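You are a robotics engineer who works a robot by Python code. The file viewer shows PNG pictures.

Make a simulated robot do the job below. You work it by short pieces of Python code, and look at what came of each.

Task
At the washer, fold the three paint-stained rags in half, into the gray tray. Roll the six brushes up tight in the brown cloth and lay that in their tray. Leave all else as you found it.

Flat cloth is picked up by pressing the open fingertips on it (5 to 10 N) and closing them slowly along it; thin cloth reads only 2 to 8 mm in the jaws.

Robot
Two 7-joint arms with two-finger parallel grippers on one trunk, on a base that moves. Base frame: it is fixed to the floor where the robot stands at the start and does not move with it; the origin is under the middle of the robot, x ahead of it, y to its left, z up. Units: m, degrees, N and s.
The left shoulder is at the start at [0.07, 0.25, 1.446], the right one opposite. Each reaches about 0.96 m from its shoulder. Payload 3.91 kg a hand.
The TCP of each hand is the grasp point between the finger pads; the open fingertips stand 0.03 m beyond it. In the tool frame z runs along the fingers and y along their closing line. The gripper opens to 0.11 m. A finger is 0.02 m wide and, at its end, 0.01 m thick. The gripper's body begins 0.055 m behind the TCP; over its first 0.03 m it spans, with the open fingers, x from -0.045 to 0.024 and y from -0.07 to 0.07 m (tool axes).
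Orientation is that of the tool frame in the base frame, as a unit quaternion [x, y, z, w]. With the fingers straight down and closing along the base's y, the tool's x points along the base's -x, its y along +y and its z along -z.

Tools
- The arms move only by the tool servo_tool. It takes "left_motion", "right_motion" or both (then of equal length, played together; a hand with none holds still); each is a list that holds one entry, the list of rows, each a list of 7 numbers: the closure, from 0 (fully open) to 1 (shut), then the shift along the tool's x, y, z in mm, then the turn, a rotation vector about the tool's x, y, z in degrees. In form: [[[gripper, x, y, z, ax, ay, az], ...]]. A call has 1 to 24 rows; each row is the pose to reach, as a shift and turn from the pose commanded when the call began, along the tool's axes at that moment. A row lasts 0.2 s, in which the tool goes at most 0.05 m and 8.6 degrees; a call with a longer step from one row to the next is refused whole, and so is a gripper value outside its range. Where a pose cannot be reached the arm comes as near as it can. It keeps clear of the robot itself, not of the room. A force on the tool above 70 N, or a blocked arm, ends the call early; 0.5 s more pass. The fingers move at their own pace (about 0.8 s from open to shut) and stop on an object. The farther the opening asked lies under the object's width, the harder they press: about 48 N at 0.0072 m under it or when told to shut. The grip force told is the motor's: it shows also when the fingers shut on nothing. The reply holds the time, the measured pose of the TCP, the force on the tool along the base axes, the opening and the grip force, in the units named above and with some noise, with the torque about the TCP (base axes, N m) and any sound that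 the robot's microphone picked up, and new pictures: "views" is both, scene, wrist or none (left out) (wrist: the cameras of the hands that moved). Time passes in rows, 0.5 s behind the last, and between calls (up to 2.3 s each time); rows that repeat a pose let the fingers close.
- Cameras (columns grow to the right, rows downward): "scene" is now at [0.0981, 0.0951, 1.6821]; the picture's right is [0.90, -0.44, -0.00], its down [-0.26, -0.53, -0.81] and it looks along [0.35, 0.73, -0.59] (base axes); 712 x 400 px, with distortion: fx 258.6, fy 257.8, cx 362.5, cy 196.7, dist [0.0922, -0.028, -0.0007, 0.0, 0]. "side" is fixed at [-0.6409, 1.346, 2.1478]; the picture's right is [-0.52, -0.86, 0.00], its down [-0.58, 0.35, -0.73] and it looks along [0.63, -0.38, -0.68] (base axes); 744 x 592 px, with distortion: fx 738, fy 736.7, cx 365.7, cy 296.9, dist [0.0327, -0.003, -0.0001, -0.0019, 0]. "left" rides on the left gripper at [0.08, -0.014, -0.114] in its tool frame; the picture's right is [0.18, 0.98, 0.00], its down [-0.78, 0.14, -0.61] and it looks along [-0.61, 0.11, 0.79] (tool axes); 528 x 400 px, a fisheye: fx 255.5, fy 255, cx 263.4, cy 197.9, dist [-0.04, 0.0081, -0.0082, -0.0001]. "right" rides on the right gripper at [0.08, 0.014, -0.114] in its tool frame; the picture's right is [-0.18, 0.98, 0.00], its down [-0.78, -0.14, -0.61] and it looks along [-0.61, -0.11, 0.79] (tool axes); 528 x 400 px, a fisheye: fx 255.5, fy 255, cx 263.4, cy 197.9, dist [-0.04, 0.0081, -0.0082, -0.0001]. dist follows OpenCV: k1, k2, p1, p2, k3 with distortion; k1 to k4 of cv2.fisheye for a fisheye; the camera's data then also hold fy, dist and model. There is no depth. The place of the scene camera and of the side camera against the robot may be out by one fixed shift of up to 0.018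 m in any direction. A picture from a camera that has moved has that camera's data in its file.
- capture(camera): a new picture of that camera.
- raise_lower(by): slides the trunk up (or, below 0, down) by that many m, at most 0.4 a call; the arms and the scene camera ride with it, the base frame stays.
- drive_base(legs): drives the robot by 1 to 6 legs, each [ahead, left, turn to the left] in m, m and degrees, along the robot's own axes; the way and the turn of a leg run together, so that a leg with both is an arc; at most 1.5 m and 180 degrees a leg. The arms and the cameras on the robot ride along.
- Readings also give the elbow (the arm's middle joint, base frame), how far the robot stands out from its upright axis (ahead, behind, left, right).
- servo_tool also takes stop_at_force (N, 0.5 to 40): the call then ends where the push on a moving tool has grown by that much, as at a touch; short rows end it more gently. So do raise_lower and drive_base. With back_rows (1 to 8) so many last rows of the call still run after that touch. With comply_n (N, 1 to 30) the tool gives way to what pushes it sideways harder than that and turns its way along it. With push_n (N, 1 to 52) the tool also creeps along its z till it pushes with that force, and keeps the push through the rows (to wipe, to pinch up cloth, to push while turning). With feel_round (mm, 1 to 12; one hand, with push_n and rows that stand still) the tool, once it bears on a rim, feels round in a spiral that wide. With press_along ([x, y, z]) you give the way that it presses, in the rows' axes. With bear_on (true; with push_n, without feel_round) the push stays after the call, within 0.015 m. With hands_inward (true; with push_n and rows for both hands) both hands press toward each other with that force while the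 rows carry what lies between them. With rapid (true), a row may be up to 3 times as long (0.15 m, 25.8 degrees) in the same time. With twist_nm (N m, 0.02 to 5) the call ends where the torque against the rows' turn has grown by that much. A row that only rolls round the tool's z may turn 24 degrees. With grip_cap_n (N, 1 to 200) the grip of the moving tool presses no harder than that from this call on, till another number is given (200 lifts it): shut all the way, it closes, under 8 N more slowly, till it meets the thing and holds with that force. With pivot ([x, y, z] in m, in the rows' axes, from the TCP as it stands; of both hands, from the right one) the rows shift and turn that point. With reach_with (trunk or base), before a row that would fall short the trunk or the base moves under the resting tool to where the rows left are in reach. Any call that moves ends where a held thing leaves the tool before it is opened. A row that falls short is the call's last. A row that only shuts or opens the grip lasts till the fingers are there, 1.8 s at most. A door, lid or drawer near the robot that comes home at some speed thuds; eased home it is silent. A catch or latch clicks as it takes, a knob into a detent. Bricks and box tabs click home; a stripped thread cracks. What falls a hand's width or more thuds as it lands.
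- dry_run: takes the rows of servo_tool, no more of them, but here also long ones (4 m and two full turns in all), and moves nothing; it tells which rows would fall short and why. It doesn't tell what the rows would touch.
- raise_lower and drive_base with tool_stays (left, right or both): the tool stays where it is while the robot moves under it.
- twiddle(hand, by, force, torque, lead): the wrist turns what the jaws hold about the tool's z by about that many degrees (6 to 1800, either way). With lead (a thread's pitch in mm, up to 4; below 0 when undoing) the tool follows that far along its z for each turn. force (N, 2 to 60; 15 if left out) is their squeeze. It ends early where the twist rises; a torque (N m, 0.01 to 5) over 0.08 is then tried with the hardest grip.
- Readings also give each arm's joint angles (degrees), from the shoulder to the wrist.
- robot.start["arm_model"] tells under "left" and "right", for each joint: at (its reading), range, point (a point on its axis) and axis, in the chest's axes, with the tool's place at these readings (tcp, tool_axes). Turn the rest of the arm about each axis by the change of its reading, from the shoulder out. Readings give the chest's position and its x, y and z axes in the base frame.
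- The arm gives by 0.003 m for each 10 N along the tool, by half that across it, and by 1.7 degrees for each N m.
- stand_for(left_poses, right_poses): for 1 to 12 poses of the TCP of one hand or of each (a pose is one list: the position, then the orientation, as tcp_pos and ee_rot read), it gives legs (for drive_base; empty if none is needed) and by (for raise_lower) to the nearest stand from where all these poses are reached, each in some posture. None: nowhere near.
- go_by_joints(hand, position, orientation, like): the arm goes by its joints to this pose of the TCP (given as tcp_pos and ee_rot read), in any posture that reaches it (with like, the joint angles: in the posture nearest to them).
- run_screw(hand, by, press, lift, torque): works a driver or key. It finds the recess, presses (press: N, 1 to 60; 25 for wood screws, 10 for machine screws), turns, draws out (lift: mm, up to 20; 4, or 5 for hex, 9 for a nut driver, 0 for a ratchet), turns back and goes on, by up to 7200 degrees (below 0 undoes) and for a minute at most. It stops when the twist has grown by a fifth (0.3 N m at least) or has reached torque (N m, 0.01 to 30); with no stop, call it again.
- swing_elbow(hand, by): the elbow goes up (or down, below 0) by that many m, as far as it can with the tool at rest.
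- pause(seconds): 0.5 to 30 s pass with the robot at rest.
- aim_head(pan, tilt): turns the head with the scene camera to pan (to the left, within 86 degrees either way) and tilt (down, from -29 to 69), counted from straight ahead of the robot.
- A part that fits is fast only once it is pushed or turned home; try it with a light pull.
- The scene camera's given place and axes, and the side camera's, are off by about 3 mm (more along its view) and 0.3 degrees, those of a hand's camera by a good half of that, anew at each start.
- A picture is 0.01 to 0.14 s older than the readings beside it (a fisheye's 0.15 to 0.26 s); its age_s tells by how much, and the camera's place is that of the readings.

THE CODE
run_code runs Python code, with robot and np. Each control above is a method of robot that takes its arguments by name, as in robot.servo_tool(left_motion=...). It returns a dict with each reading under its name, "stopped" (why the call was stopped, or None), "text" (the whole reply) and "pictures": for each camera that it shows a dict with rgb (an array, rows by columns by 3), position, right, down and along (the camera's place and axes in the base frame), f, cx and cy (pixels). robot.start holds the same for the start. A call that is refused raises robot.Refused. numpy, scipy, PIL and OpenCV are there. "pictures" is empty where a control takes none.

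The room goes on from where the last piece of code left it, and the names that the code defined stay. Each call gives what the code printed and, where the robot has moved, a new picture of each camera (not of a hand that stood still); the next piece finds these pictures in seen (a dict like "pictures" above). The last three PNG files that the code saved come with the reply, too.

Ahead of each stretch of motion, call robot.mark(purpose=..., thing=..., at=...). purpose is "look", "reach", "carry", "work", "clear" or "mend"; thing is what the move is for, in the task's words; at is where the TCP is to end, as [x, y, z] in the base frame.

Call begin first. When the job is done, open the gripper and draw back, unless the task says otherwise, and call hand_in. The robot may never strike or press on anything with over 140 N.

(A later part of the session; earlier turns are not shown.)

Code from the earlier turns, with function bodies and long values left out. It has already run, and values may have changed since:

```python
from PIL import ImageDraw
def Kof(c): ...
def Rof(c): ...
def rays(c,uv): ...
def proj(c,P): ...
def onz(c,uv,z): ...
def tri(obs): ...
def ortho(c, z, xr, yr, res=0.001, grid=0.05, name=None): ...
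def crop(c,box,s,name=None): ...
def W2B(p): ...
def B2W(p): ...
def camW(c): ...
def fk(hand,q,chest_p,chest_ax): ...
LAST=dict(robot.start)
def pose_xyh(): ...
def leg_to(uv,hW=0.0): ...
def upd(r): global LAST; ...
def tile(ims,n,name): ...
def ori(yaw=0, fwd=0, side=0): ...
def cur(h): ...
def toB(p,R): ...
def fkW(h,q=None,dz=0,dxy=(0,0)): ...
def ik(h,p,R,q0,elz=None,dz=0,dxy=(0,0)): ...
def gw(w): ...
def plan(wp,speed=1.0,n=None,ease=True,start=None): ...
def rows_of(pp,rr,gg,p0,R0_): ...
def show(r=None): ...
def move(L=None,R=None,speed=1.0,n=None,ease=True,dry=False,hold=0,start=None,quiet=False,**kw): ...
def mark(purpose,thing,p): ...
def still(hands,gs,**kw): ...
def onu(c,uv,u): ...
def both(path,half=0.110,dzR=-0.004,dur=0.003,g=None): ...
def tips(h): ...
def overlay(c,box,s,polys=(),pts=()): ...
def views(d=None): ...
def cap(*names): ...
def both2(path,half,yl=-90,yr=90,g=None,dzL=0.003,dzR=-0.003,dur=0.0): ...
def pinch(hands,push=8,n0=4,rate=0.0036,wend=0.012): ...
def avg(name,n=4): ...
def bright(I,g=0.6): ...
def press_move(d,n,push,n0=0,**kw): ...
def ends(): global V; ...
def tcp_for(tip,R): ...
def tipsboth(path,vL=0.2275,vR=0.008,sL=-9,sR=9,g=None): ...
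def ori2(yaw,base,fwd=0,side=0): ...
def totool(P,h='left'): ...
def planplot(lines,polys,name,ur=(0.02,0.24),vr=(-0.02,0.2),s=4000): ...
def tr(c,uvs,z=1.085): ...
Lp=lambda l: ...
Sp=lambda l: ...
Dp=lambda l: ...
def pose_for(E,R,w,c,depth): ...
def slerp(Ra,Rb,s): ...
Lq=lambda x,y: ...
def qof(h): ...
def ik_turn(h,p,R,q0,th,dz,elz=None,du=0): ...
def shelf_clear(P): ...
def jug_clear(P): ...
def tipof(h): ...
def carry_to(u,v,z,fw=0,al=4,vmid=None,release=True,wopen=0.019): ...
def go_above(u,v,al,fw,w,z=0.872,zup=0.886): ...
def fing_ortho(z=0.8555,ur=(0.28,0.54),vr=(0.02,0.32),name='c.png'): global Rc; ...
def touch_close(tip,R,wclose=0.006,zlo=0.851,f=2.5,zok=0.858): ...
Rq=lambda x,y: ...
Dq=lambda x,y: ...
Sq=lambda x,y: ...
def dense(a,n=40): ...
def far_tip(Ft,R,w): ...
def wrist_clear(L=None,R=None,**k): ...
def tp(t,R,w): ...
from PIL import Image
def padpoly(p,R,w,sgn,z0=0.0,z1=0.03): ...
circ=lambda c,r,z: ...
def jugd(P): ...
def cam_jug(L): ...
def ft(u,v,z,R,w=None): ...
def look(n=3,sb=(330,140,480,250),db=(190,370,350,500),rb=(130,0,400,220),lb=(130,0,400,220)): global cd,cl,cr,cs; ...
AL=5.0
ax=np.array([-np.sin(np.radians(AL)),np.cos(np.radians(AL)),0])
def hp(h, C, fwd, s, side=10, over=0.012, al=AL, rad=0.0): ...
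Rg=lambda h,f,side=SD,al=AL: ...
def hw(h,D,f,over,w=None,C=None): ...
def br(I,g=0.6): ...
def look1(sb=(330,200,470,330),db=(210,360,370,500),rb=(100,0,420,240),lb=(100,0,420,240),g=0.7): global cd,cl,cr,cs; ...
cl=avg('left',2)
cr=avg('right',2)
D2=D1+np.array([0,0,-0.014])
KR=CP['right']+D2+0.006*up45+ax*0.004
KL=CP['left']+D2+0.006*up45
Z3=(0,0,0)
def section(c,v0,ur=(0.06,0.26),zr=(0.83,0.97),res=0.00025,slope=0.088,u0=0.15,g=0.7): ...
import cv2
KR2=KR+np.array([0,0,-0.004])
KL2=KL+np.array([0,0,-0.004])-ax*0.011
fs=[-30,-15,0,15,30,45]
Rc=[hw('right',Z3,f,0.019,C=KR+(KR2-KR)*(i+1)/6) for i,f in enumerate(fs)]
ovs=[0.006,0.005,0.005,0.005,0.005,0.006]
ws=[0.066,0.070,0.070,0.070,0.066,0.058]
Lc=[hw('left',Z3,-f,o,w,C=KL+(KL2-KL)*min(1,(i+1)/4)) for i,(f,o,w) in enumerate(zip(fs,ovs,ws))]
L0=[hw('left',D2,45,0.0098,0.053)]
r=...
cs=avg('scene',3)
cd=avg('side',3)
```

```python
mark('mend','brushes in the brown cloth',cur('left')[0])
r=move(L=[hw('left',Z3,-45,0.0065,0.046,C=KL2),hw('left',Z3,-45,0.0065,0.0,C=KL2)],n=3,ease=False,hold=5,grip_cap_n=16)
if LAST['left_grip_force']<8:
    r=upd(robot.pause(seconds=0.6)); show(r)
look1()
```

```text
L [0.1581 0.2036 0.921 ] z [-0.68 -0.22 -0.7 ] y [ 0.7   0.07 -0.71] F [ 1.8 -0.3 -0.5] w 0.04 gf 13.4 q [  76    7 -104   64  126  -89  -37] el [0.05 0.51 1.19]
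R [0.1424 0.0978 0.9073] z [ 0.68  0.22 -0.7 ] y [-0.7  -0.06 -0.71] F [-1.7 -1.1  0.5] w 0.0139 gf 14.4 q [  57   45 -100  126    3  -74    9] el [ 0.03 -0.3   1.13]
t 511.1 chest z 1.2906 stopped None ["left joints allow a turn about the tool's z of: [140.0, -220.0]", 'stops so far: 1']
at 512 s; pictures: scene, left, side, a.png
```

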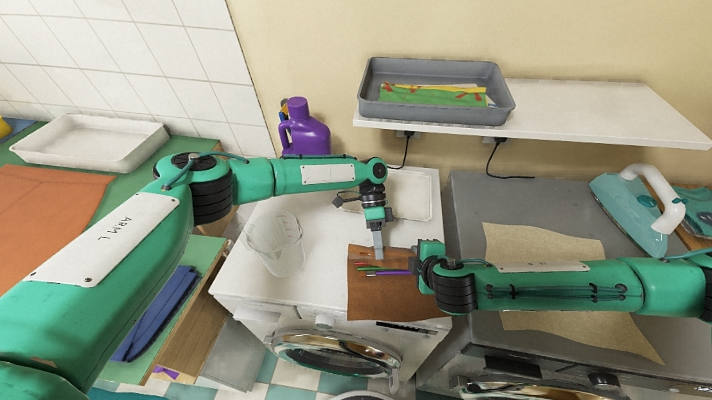

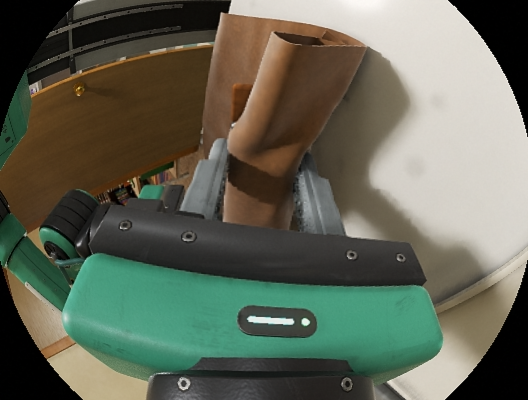

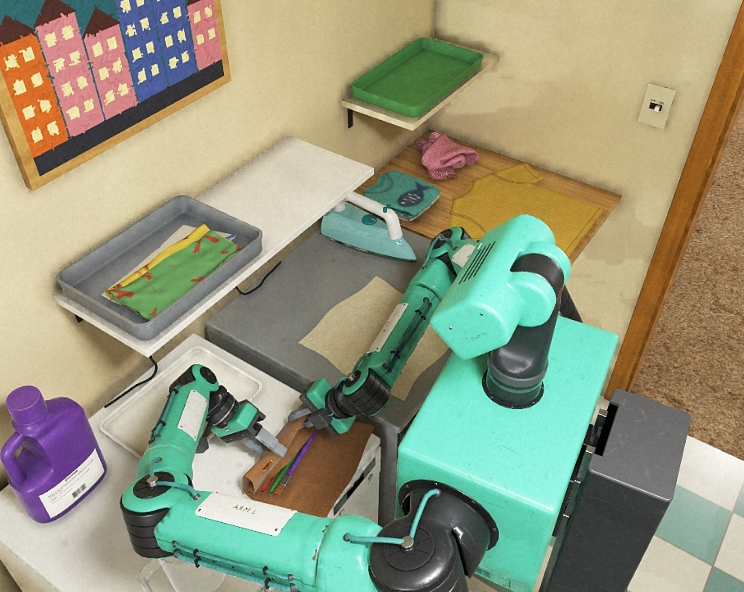

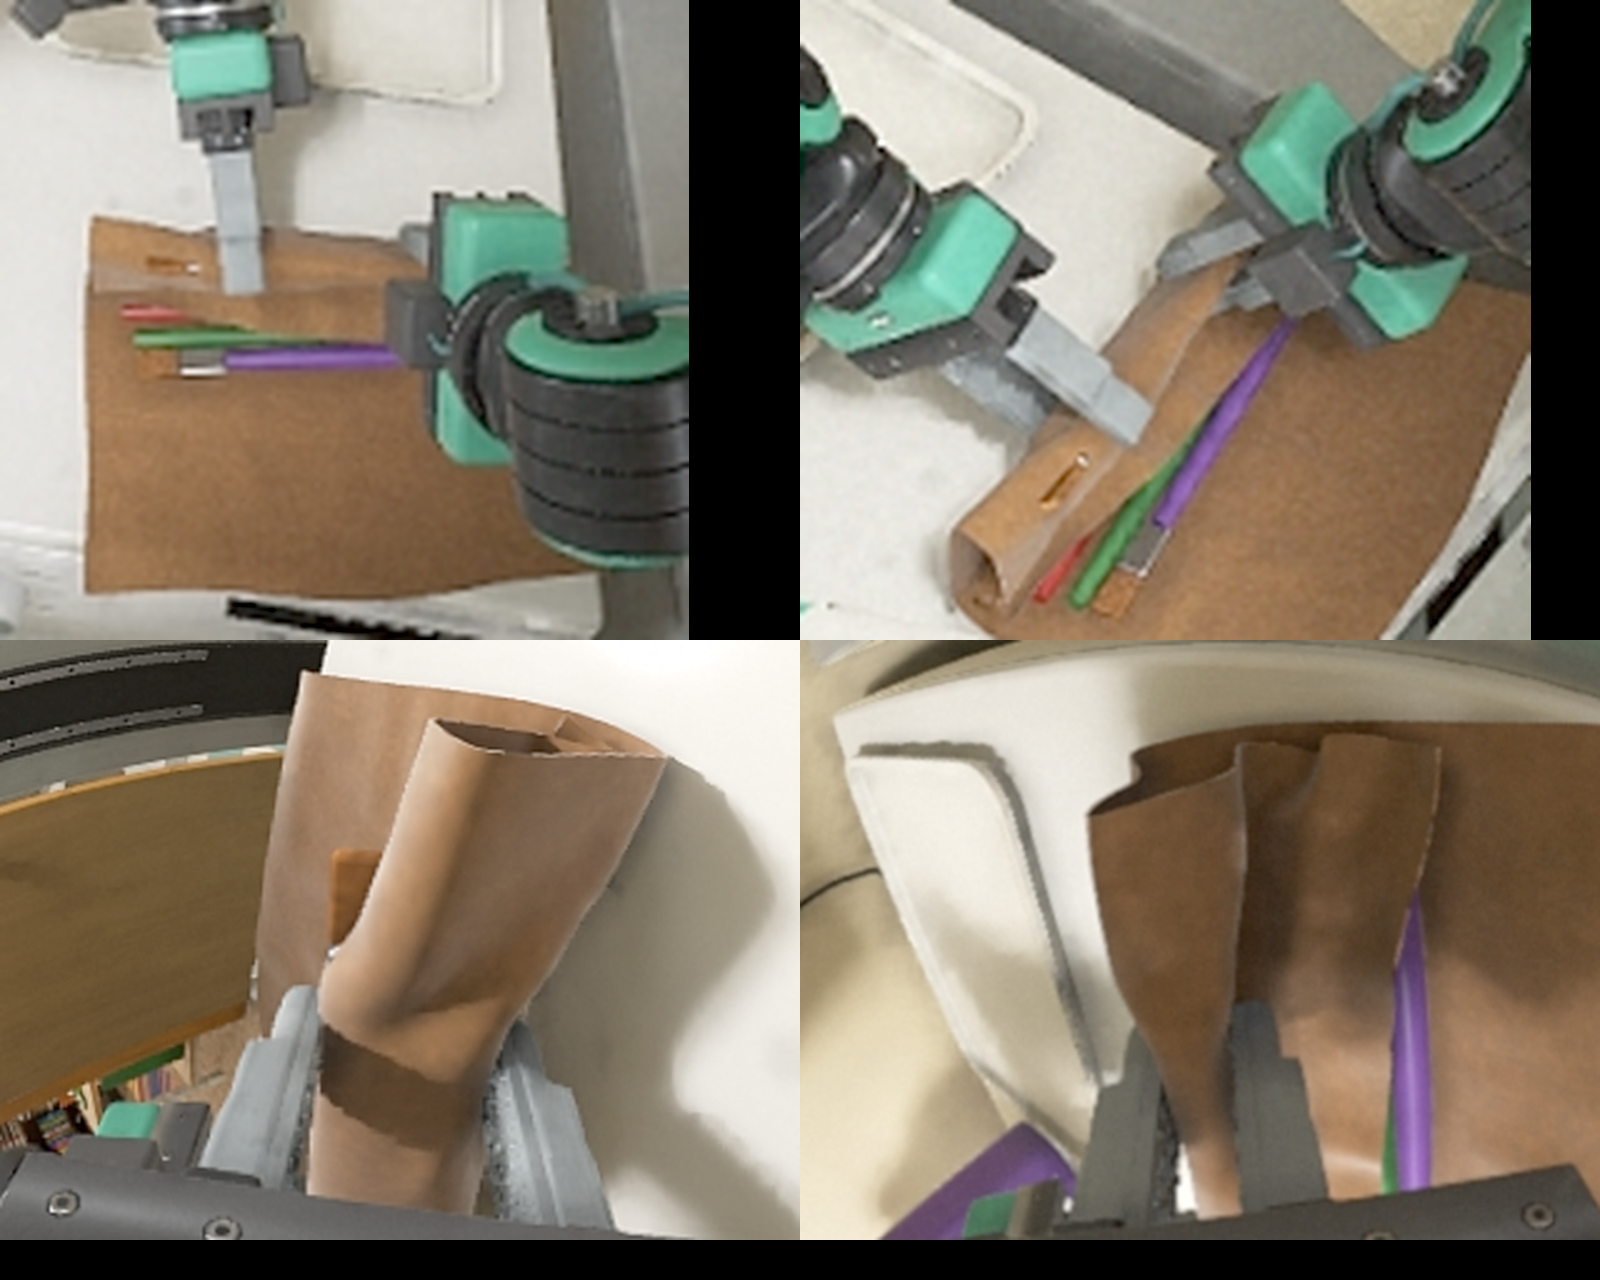

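```python
nf=np.array([0.707,0.06,0.707])
Rc=[hw('right',0.004*nf,45,0.019,0.031,C=KR2)]
mark('mend','brushes in the brown cloth',Rc[-1][0])
move(R=Rc,n=2,ease=False,hold=1,quiet=True)
Rc=[hw('right',0.004*nf,45,-0.012,0.036,C=KR2),hw('right',0.004*nf+np.array([0,-0.015,0.0]),42,-0.05,0.036,C=KR2)]
r=move(R=Rc,speed=0.6)
cs=avg('scene',2); cd=avg('side',2); cr=avg('right',1); cl=avg('left',1)
tile([br(ortho(cs,0.858,(-0.04,0.22),(-0.02,0.32),0.00043,0.02),0.8),br(ortho(cd,0.858,(-0.04,0.22),(-0.02,0.32),0.00043,0.02),0.8),br(crop(cl,(100,0,420,240),2.5),0.9),br(crop(cr,(100,0,420,240),2.5),0.7)],2,'a.png')
```

```text
L [0.158  0.2034 0.921 ] z [-0.68 -0.22 -0.7 ] y [ 0.7   0.07 -0.71] F [ 0.4 -1.1 -0.6] w 0.0397 gf 13.9 q [  76    7 -104   64  126  -89  -37] el [0.06 0.51 1.19]
R [0.0999 0.068  0.9618] z [ 0.65  0.21 -0.73] y [-0.74 -0.06 -0.67] F [-0.3 -0.3 -0.4] w 0.036 gf 0.1 q [ 60  51 -99 138  10 -80   8] el [ 0.02 -0.34  1.16]
t 514.7 chest z 1.2907 stopped None ["right joints allow a turn about the tool's z of: [260.0, -220.0]", 'stops so far: 1']
at 516 s; pictures: scene, right, side, a.png
```

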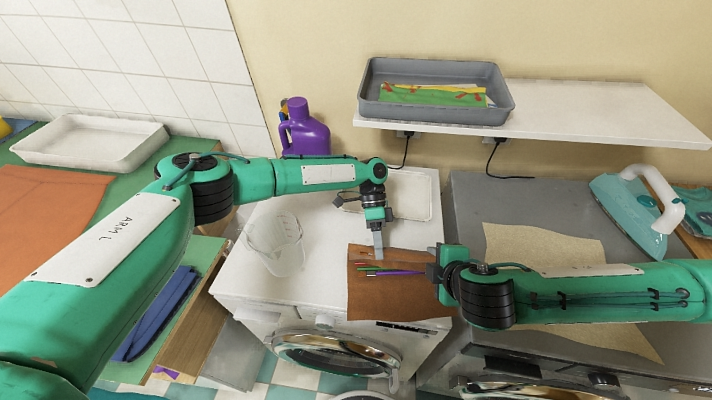

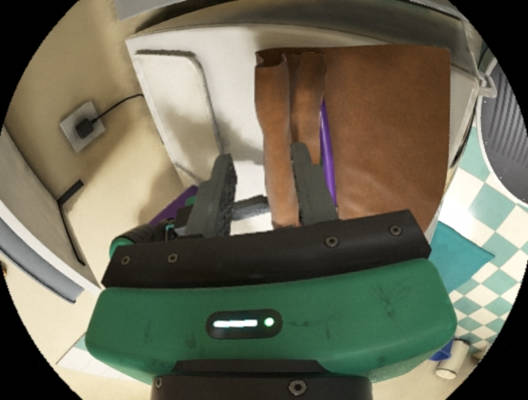

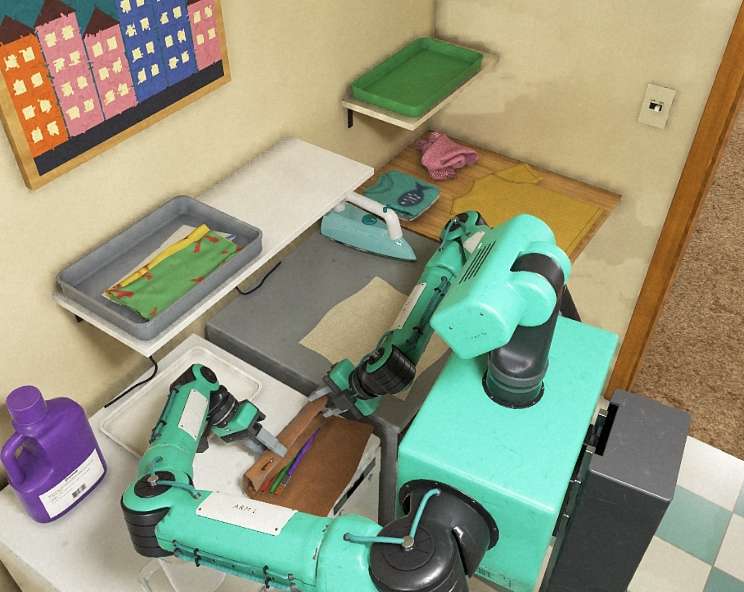

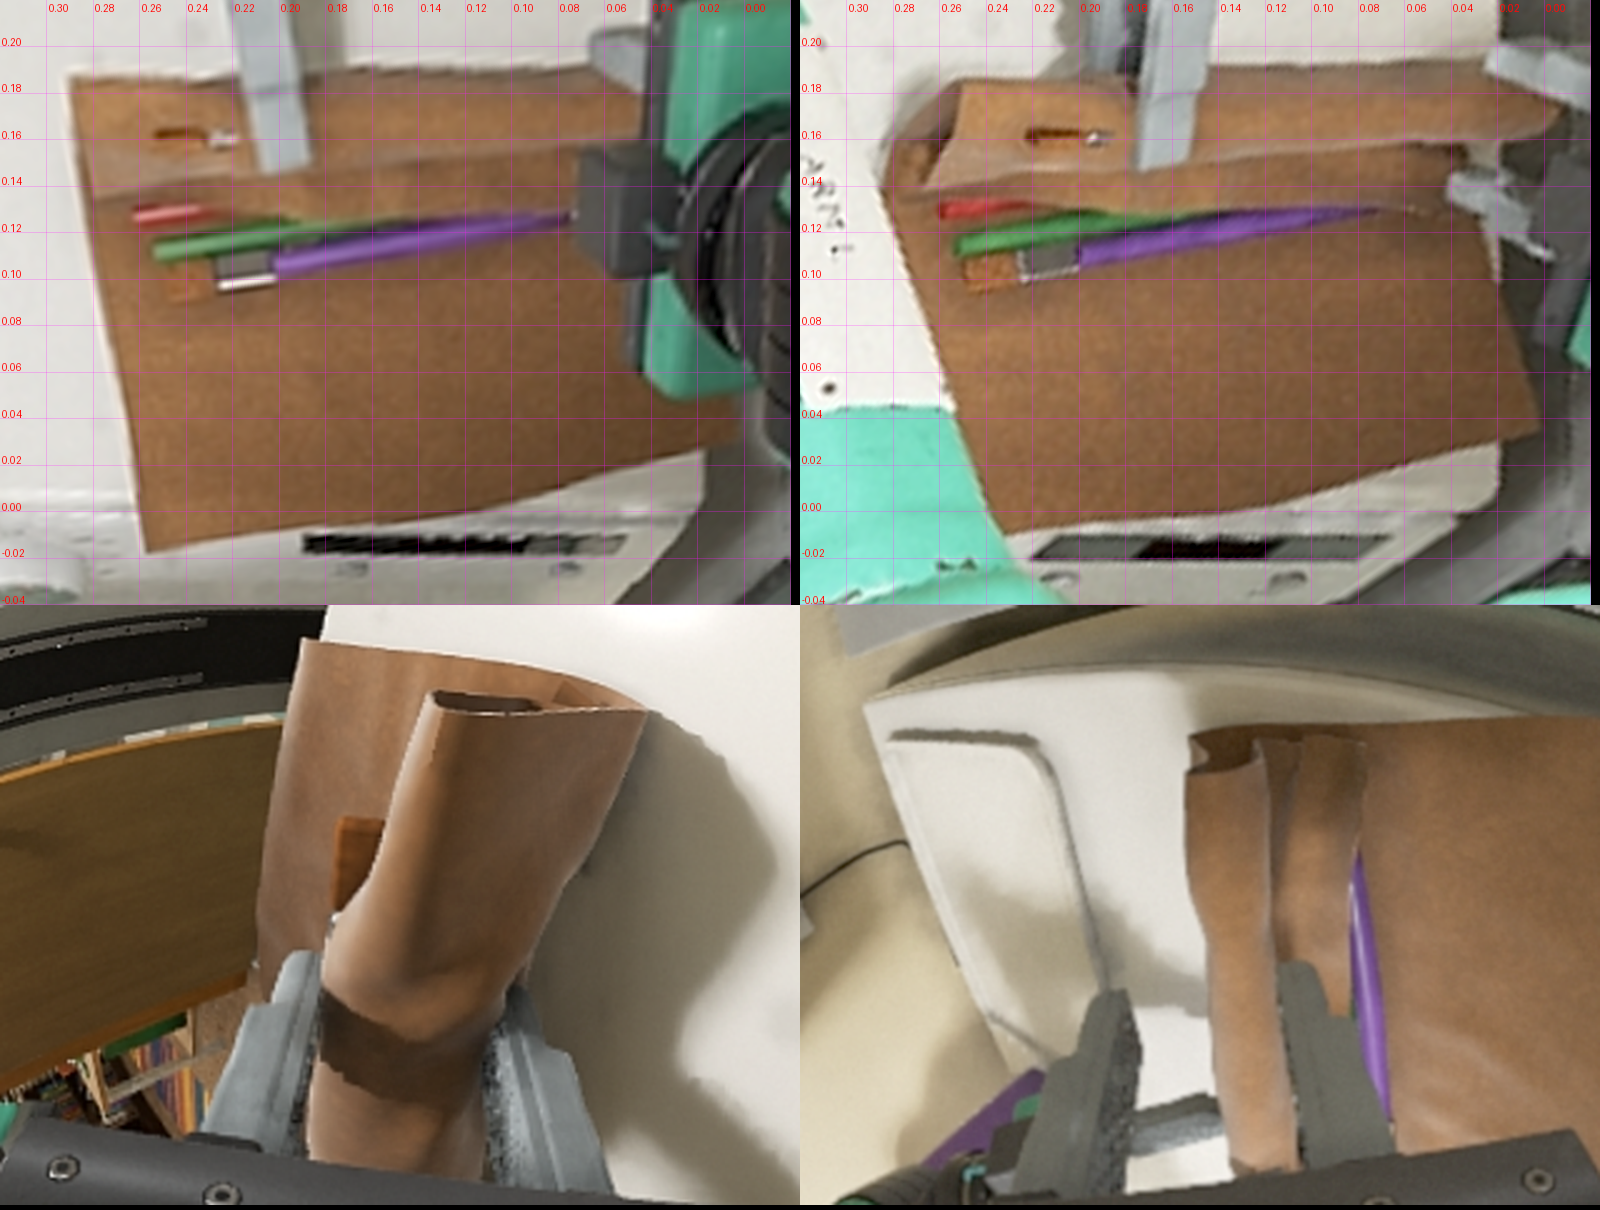

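```python
tile([br(crop(cd,(225,385,345,505),7),0.8),br(crop(cr,(230,35,360,165),6.5),0.65)],2,'a.png')
```

```text
at 516 s; pictures: a.png
```

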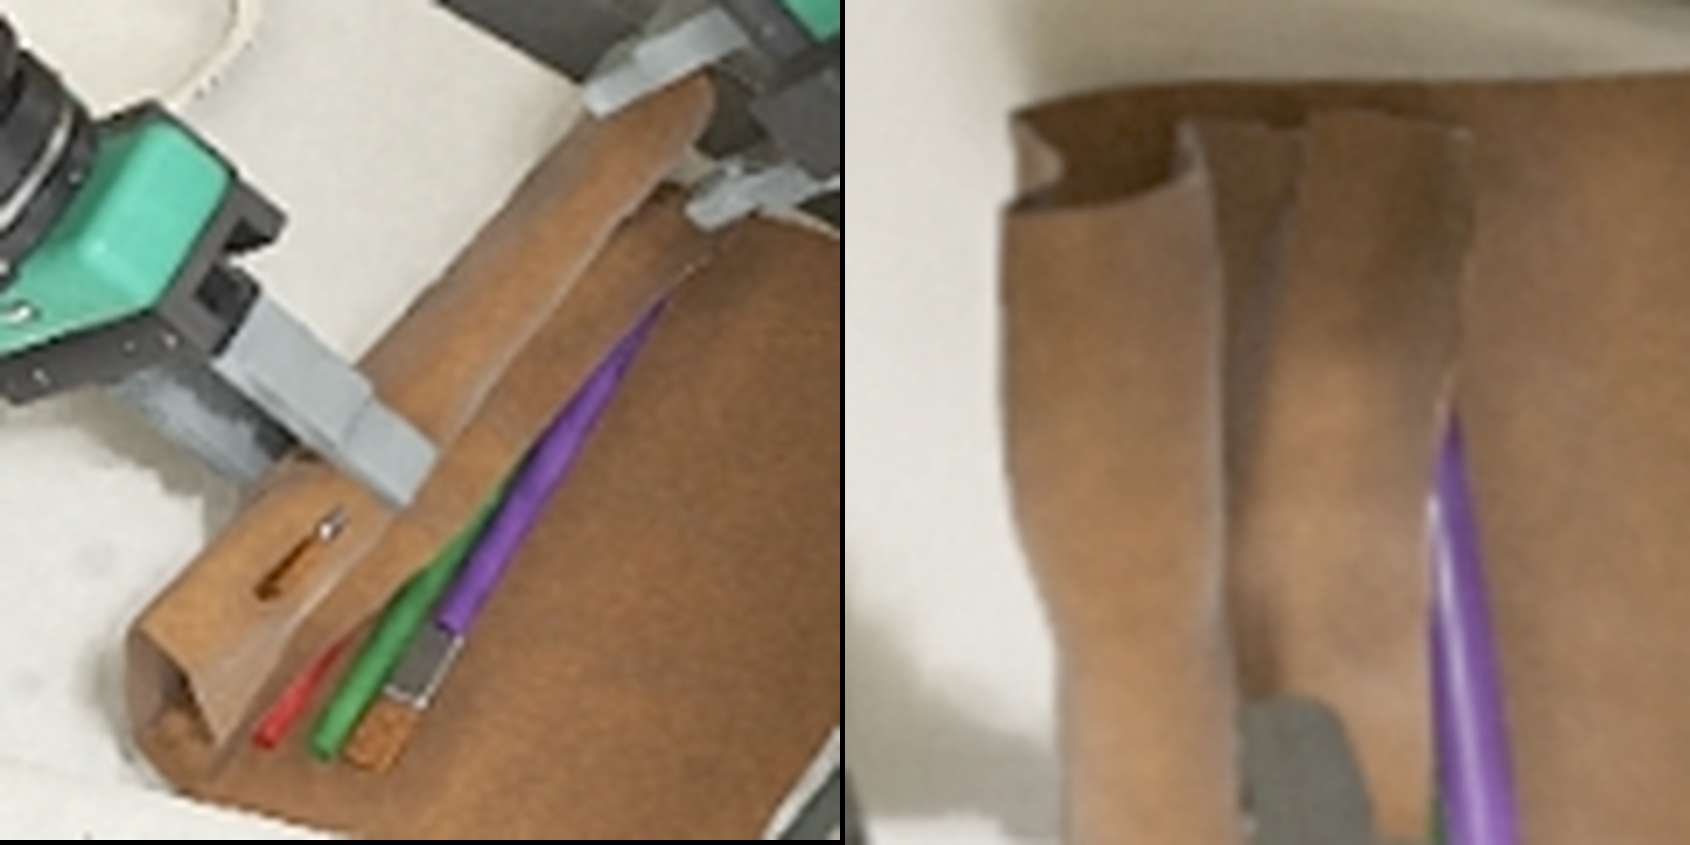

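```python
def corebox(K,f,s0,s1,hw_=0.019,ht=0.007):
    R=ori2(AL,90,f,0); z=R.apply([0,0,1]); y=R.apply([0,1,0]); out=[]
    for s in (s0,s1): out.append([K+ax*s+z*a+y*b for a,b in ((-hw_,-ht),(hw_,-ht),(hw_,ht),(-hw_,ht))])
    out.append([out[0][0],out[1][0],out[1][3],out[0][3]])
    return out
B=corebox(KR2,45,-0.046,0.05)
tile([br(overlay(cr,(200,20,380,240),4,B),0.7),br(overlay(cs,(340,230,460,300),7,B),0.8),br(overlay(cd,(240,380,350,490),7,B),0.8)],2,'a.png')
```

```text
at 516 s; pictures: a.png
```

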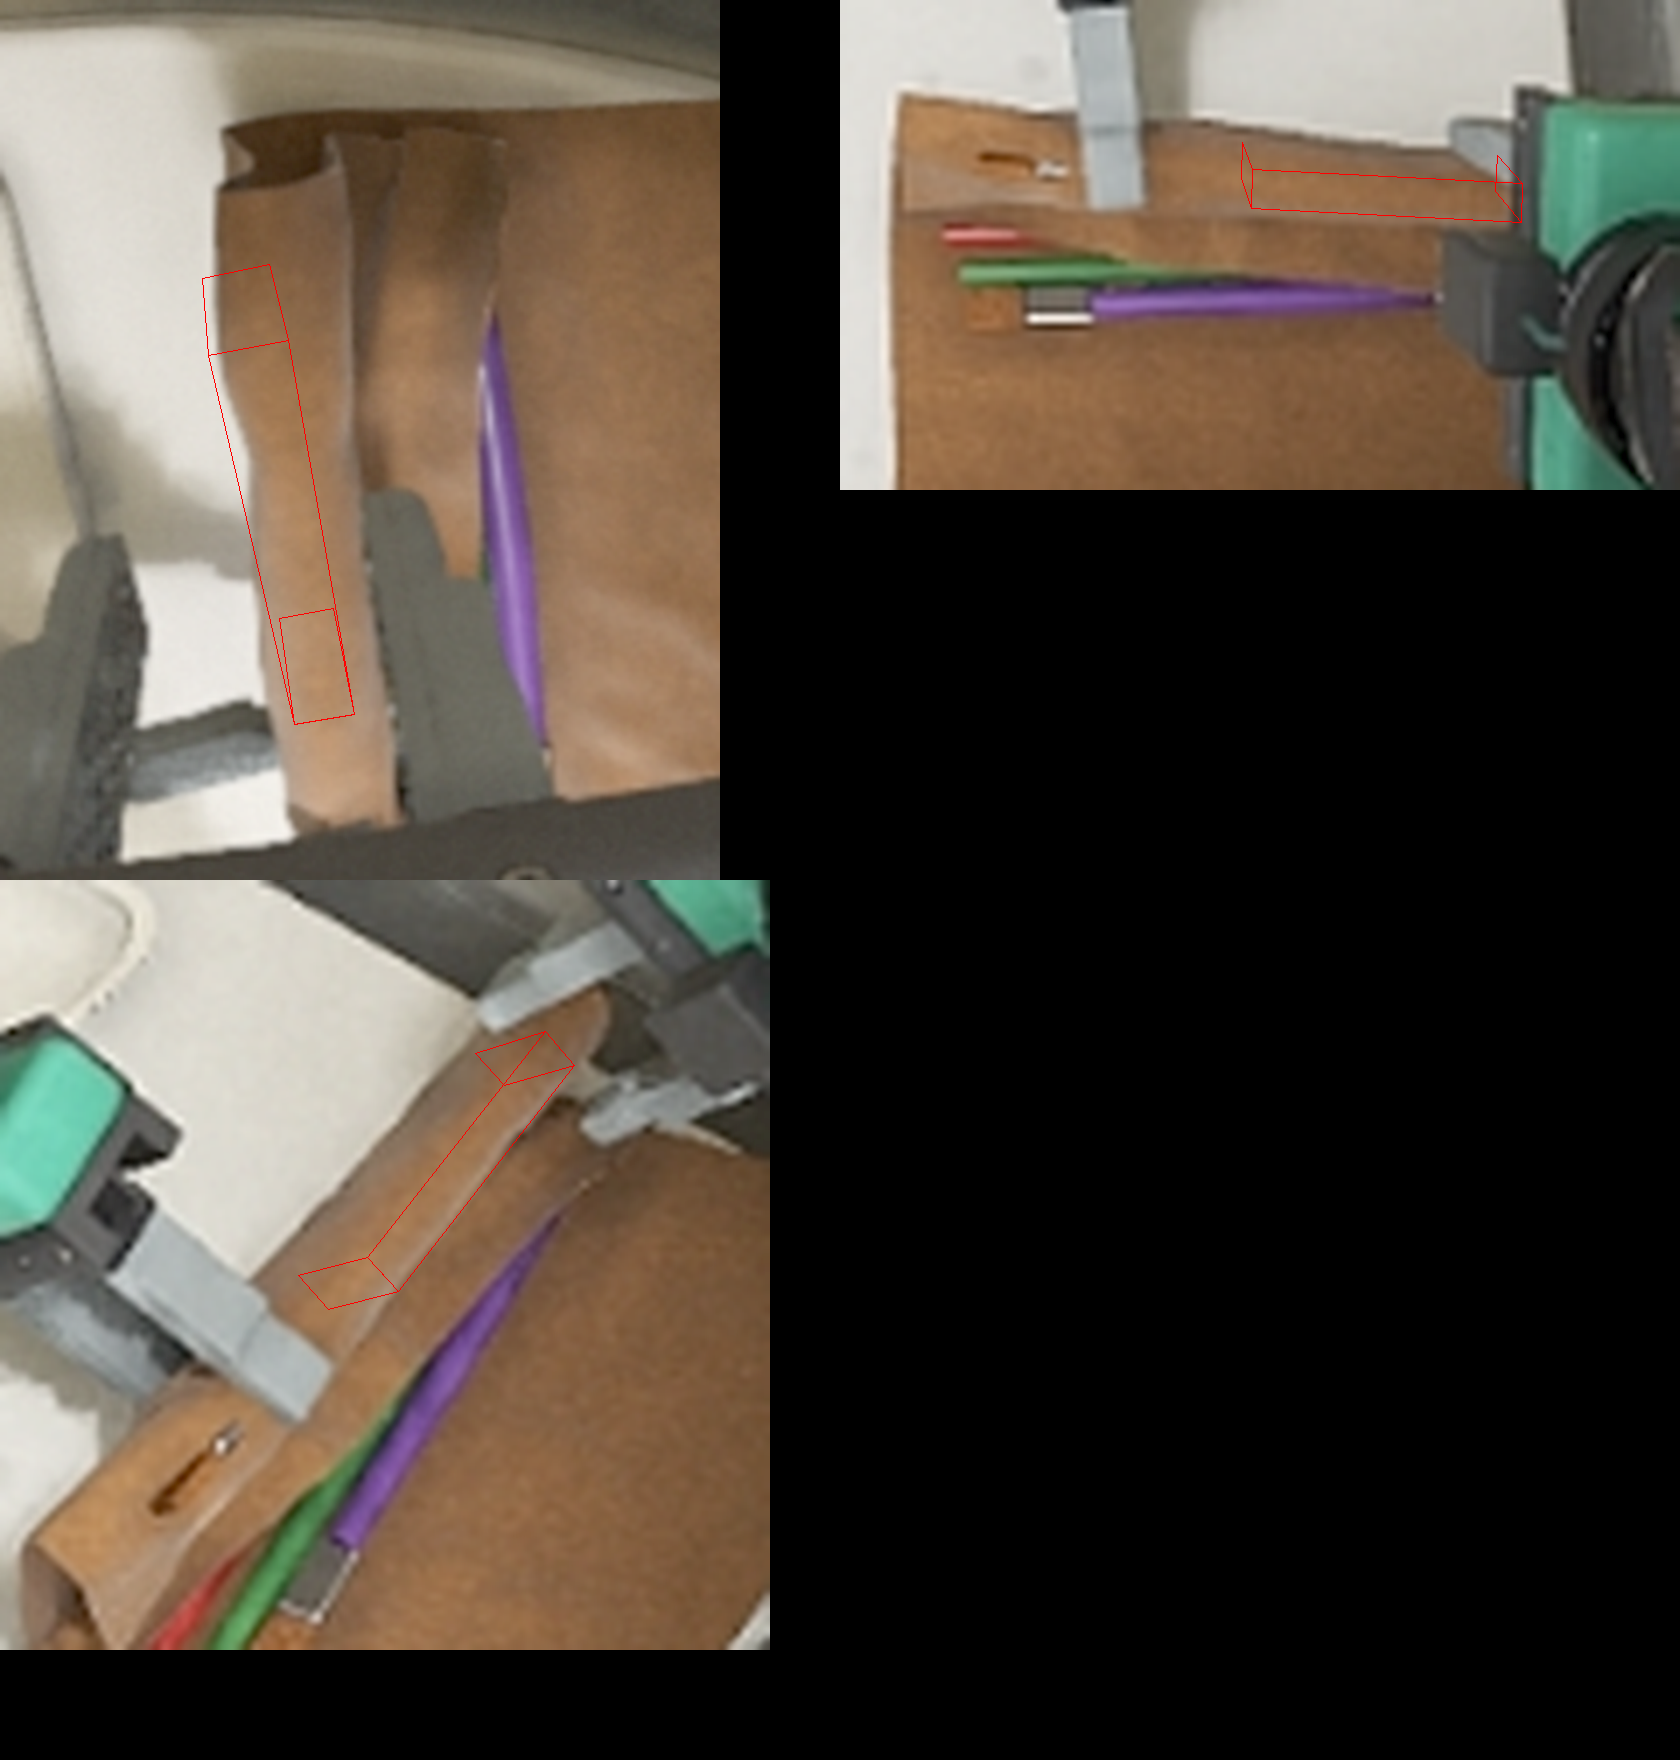

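```python
Rc=[hw('right',-0.003*nf+np.array([0,-0.003,0]),45,-0.028,0.038,C=KR2),hw('right',-0.003*nf,45,0.0,0.035,C=KR2),hw('right',-0.002*nf,45,0.017,0.031,C=KR2)]
mark('mend','brushes in the brown cloth',Rc[-1][0])
r=move(R=Rc,speed=0.5,quiet=True)
r=move(R=[hw('right',-0.001*nf,45,0.018,0.0,C=KR2)],n=1,ease=False,hold=5,grip_cap_n=16)
if LAST['right_grip_force']<8:
    r=upd(robot.pause(seconds=0.6)); show(r)
look1()
```

```text
L [0.158  0.2035 0.9206] z [-0.69 -0.22 -0.7 ] y [ 0.7   0.07 -0.71] F [ 0.2 -0.8 -0.6] w 0.04 gf 14.7 q [  76    7 -104   64  126  -89  -37] el [0.06 0.51 1.19]
R [0.1411 0.0976 0.9069] z [ 0.69  0.22 -0.7 ] y [-0.7  -0.06 -0.71] F [-0.3 -0.2  1. ] w 0.0142 gf 13.6 q [  57   45 -101  126    3  -74    9] el [ 0.03 -0.3   1.13]
t 519.4 chest z 1.2902 stopped None ["right joints allow a turn about the tool's z of: [260.0, -220.0]", 'stops so far: 1']
at 520 s; pictures: scene, right, side, a.png
```

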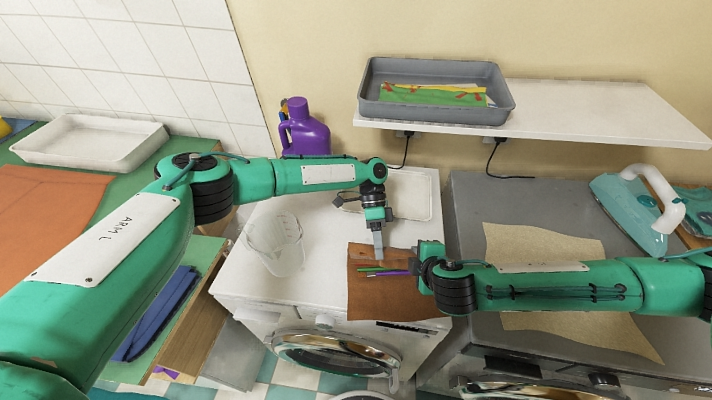

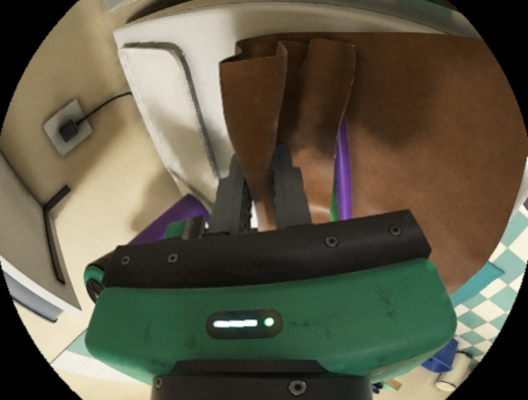

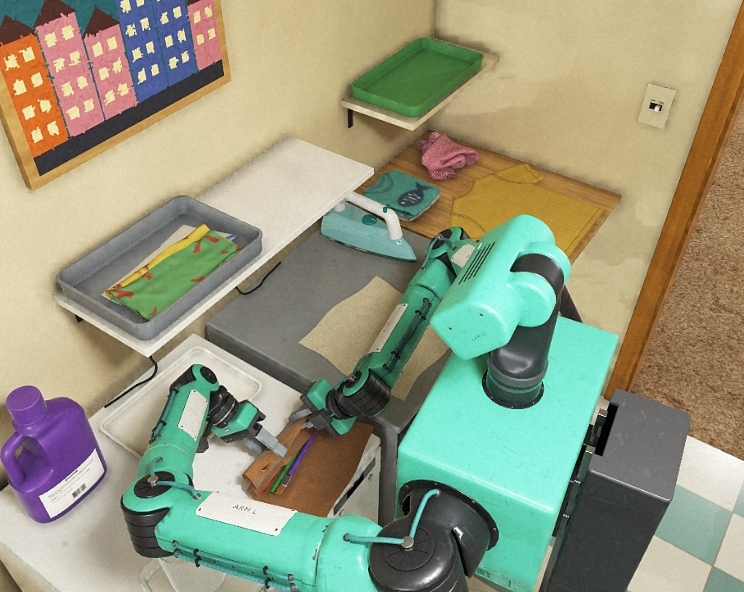

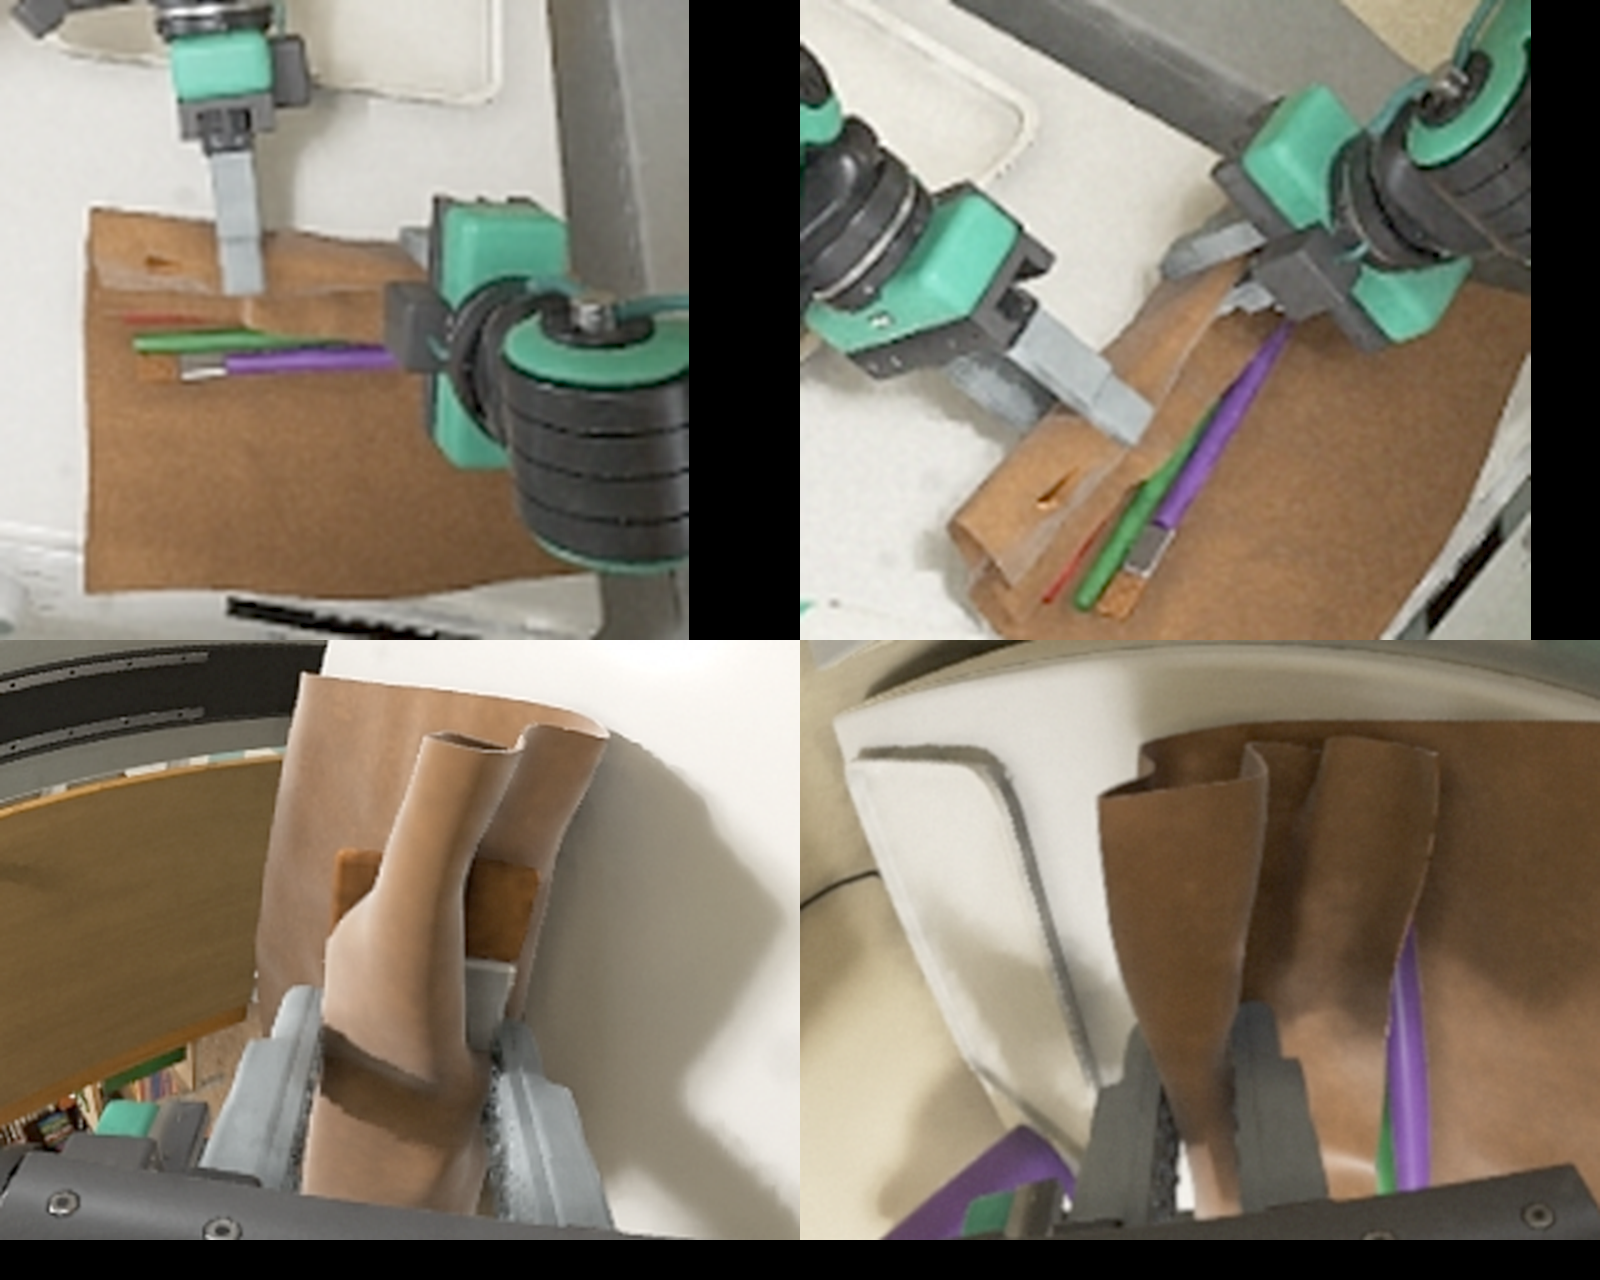

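```python
dU=np.array([0.002,0,0.022])
KR3=KR2-0.001*nf+dU; KL3=KL2+dU
fs=[30,15,0,-15,-30,-45]; fr=[0.1,0.25,0.45,0.65,0.85,1.0]
Rc=[hw('right',Z3,f,0.018,C=KR2-0.001*nf+dU*t) for f,t in zip(fs,fr)]
ws=[0.066,0.070,0.070,0.070,0.066,0.058]
Lc=[hw('left',Z3,-f,0.006,w,C=KL2+dU*t) for f,t,w in zip(fs,fr,ws)]
L0=[hw('left',Z3,-45,0.0065,0.054,C=KL2)]
print(wrist_clear(L=Lc,R=Rc)['right'].min(), cam_jug(Lc).min())
r=move(L=Lc,R=Rc,dry=True,speed=0.8)
if 'every row' in r['text']:
    mark('mend','brushes in the brown cloth',Rc[-1][0])
    move(L=L0,n=2,ease=False,quiet=True)
    r=move(L=Lc,R=Rc,speed=0.8)
    print(shelf_clear(fkW('right')[0]),jug_clear(fkW('left')[0]))
look1()
B=corebox(KL3,-45,-0.04,0.056)
br(overlay(cl,(150,0,400,240),4,B),0.7).save('b.png')
```

```text
0.095 0.053
16 rows: every row is in reach
L [0.1272 0.2009 0.9444] z [ 0.71 -0.1  -0.7 ] y [0.7  0.07 0.71] F [ 0.4  0.6 -0.9] w 0.058 gf 0.0 q [  87   11 -124  119   22  -76   36] el [0.06 0.53 1.26]
R [0.1594 0.0998 0.9299] z [-0.71  0.09 -0.7 ] y [-0.7  -0.06  0.71] F [-0.1 -0.2 -1.2] w 0.0139 gf 12.5 q [ 67  32 -89  82 114 -96 -34] el [ 0.09 -0.22  1.16]
t 524.0 chest z 1.2909 stopped None ["left joints allow a turn about the tool's z of: [240.0, -230.0]", "right joints allow a turn about the tool's z of: [230.0, -140.0]", 'stops so far: 1']
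0.097 0.16
at 524 s; pictures: scene, right, left, side, a.png, b.png
```

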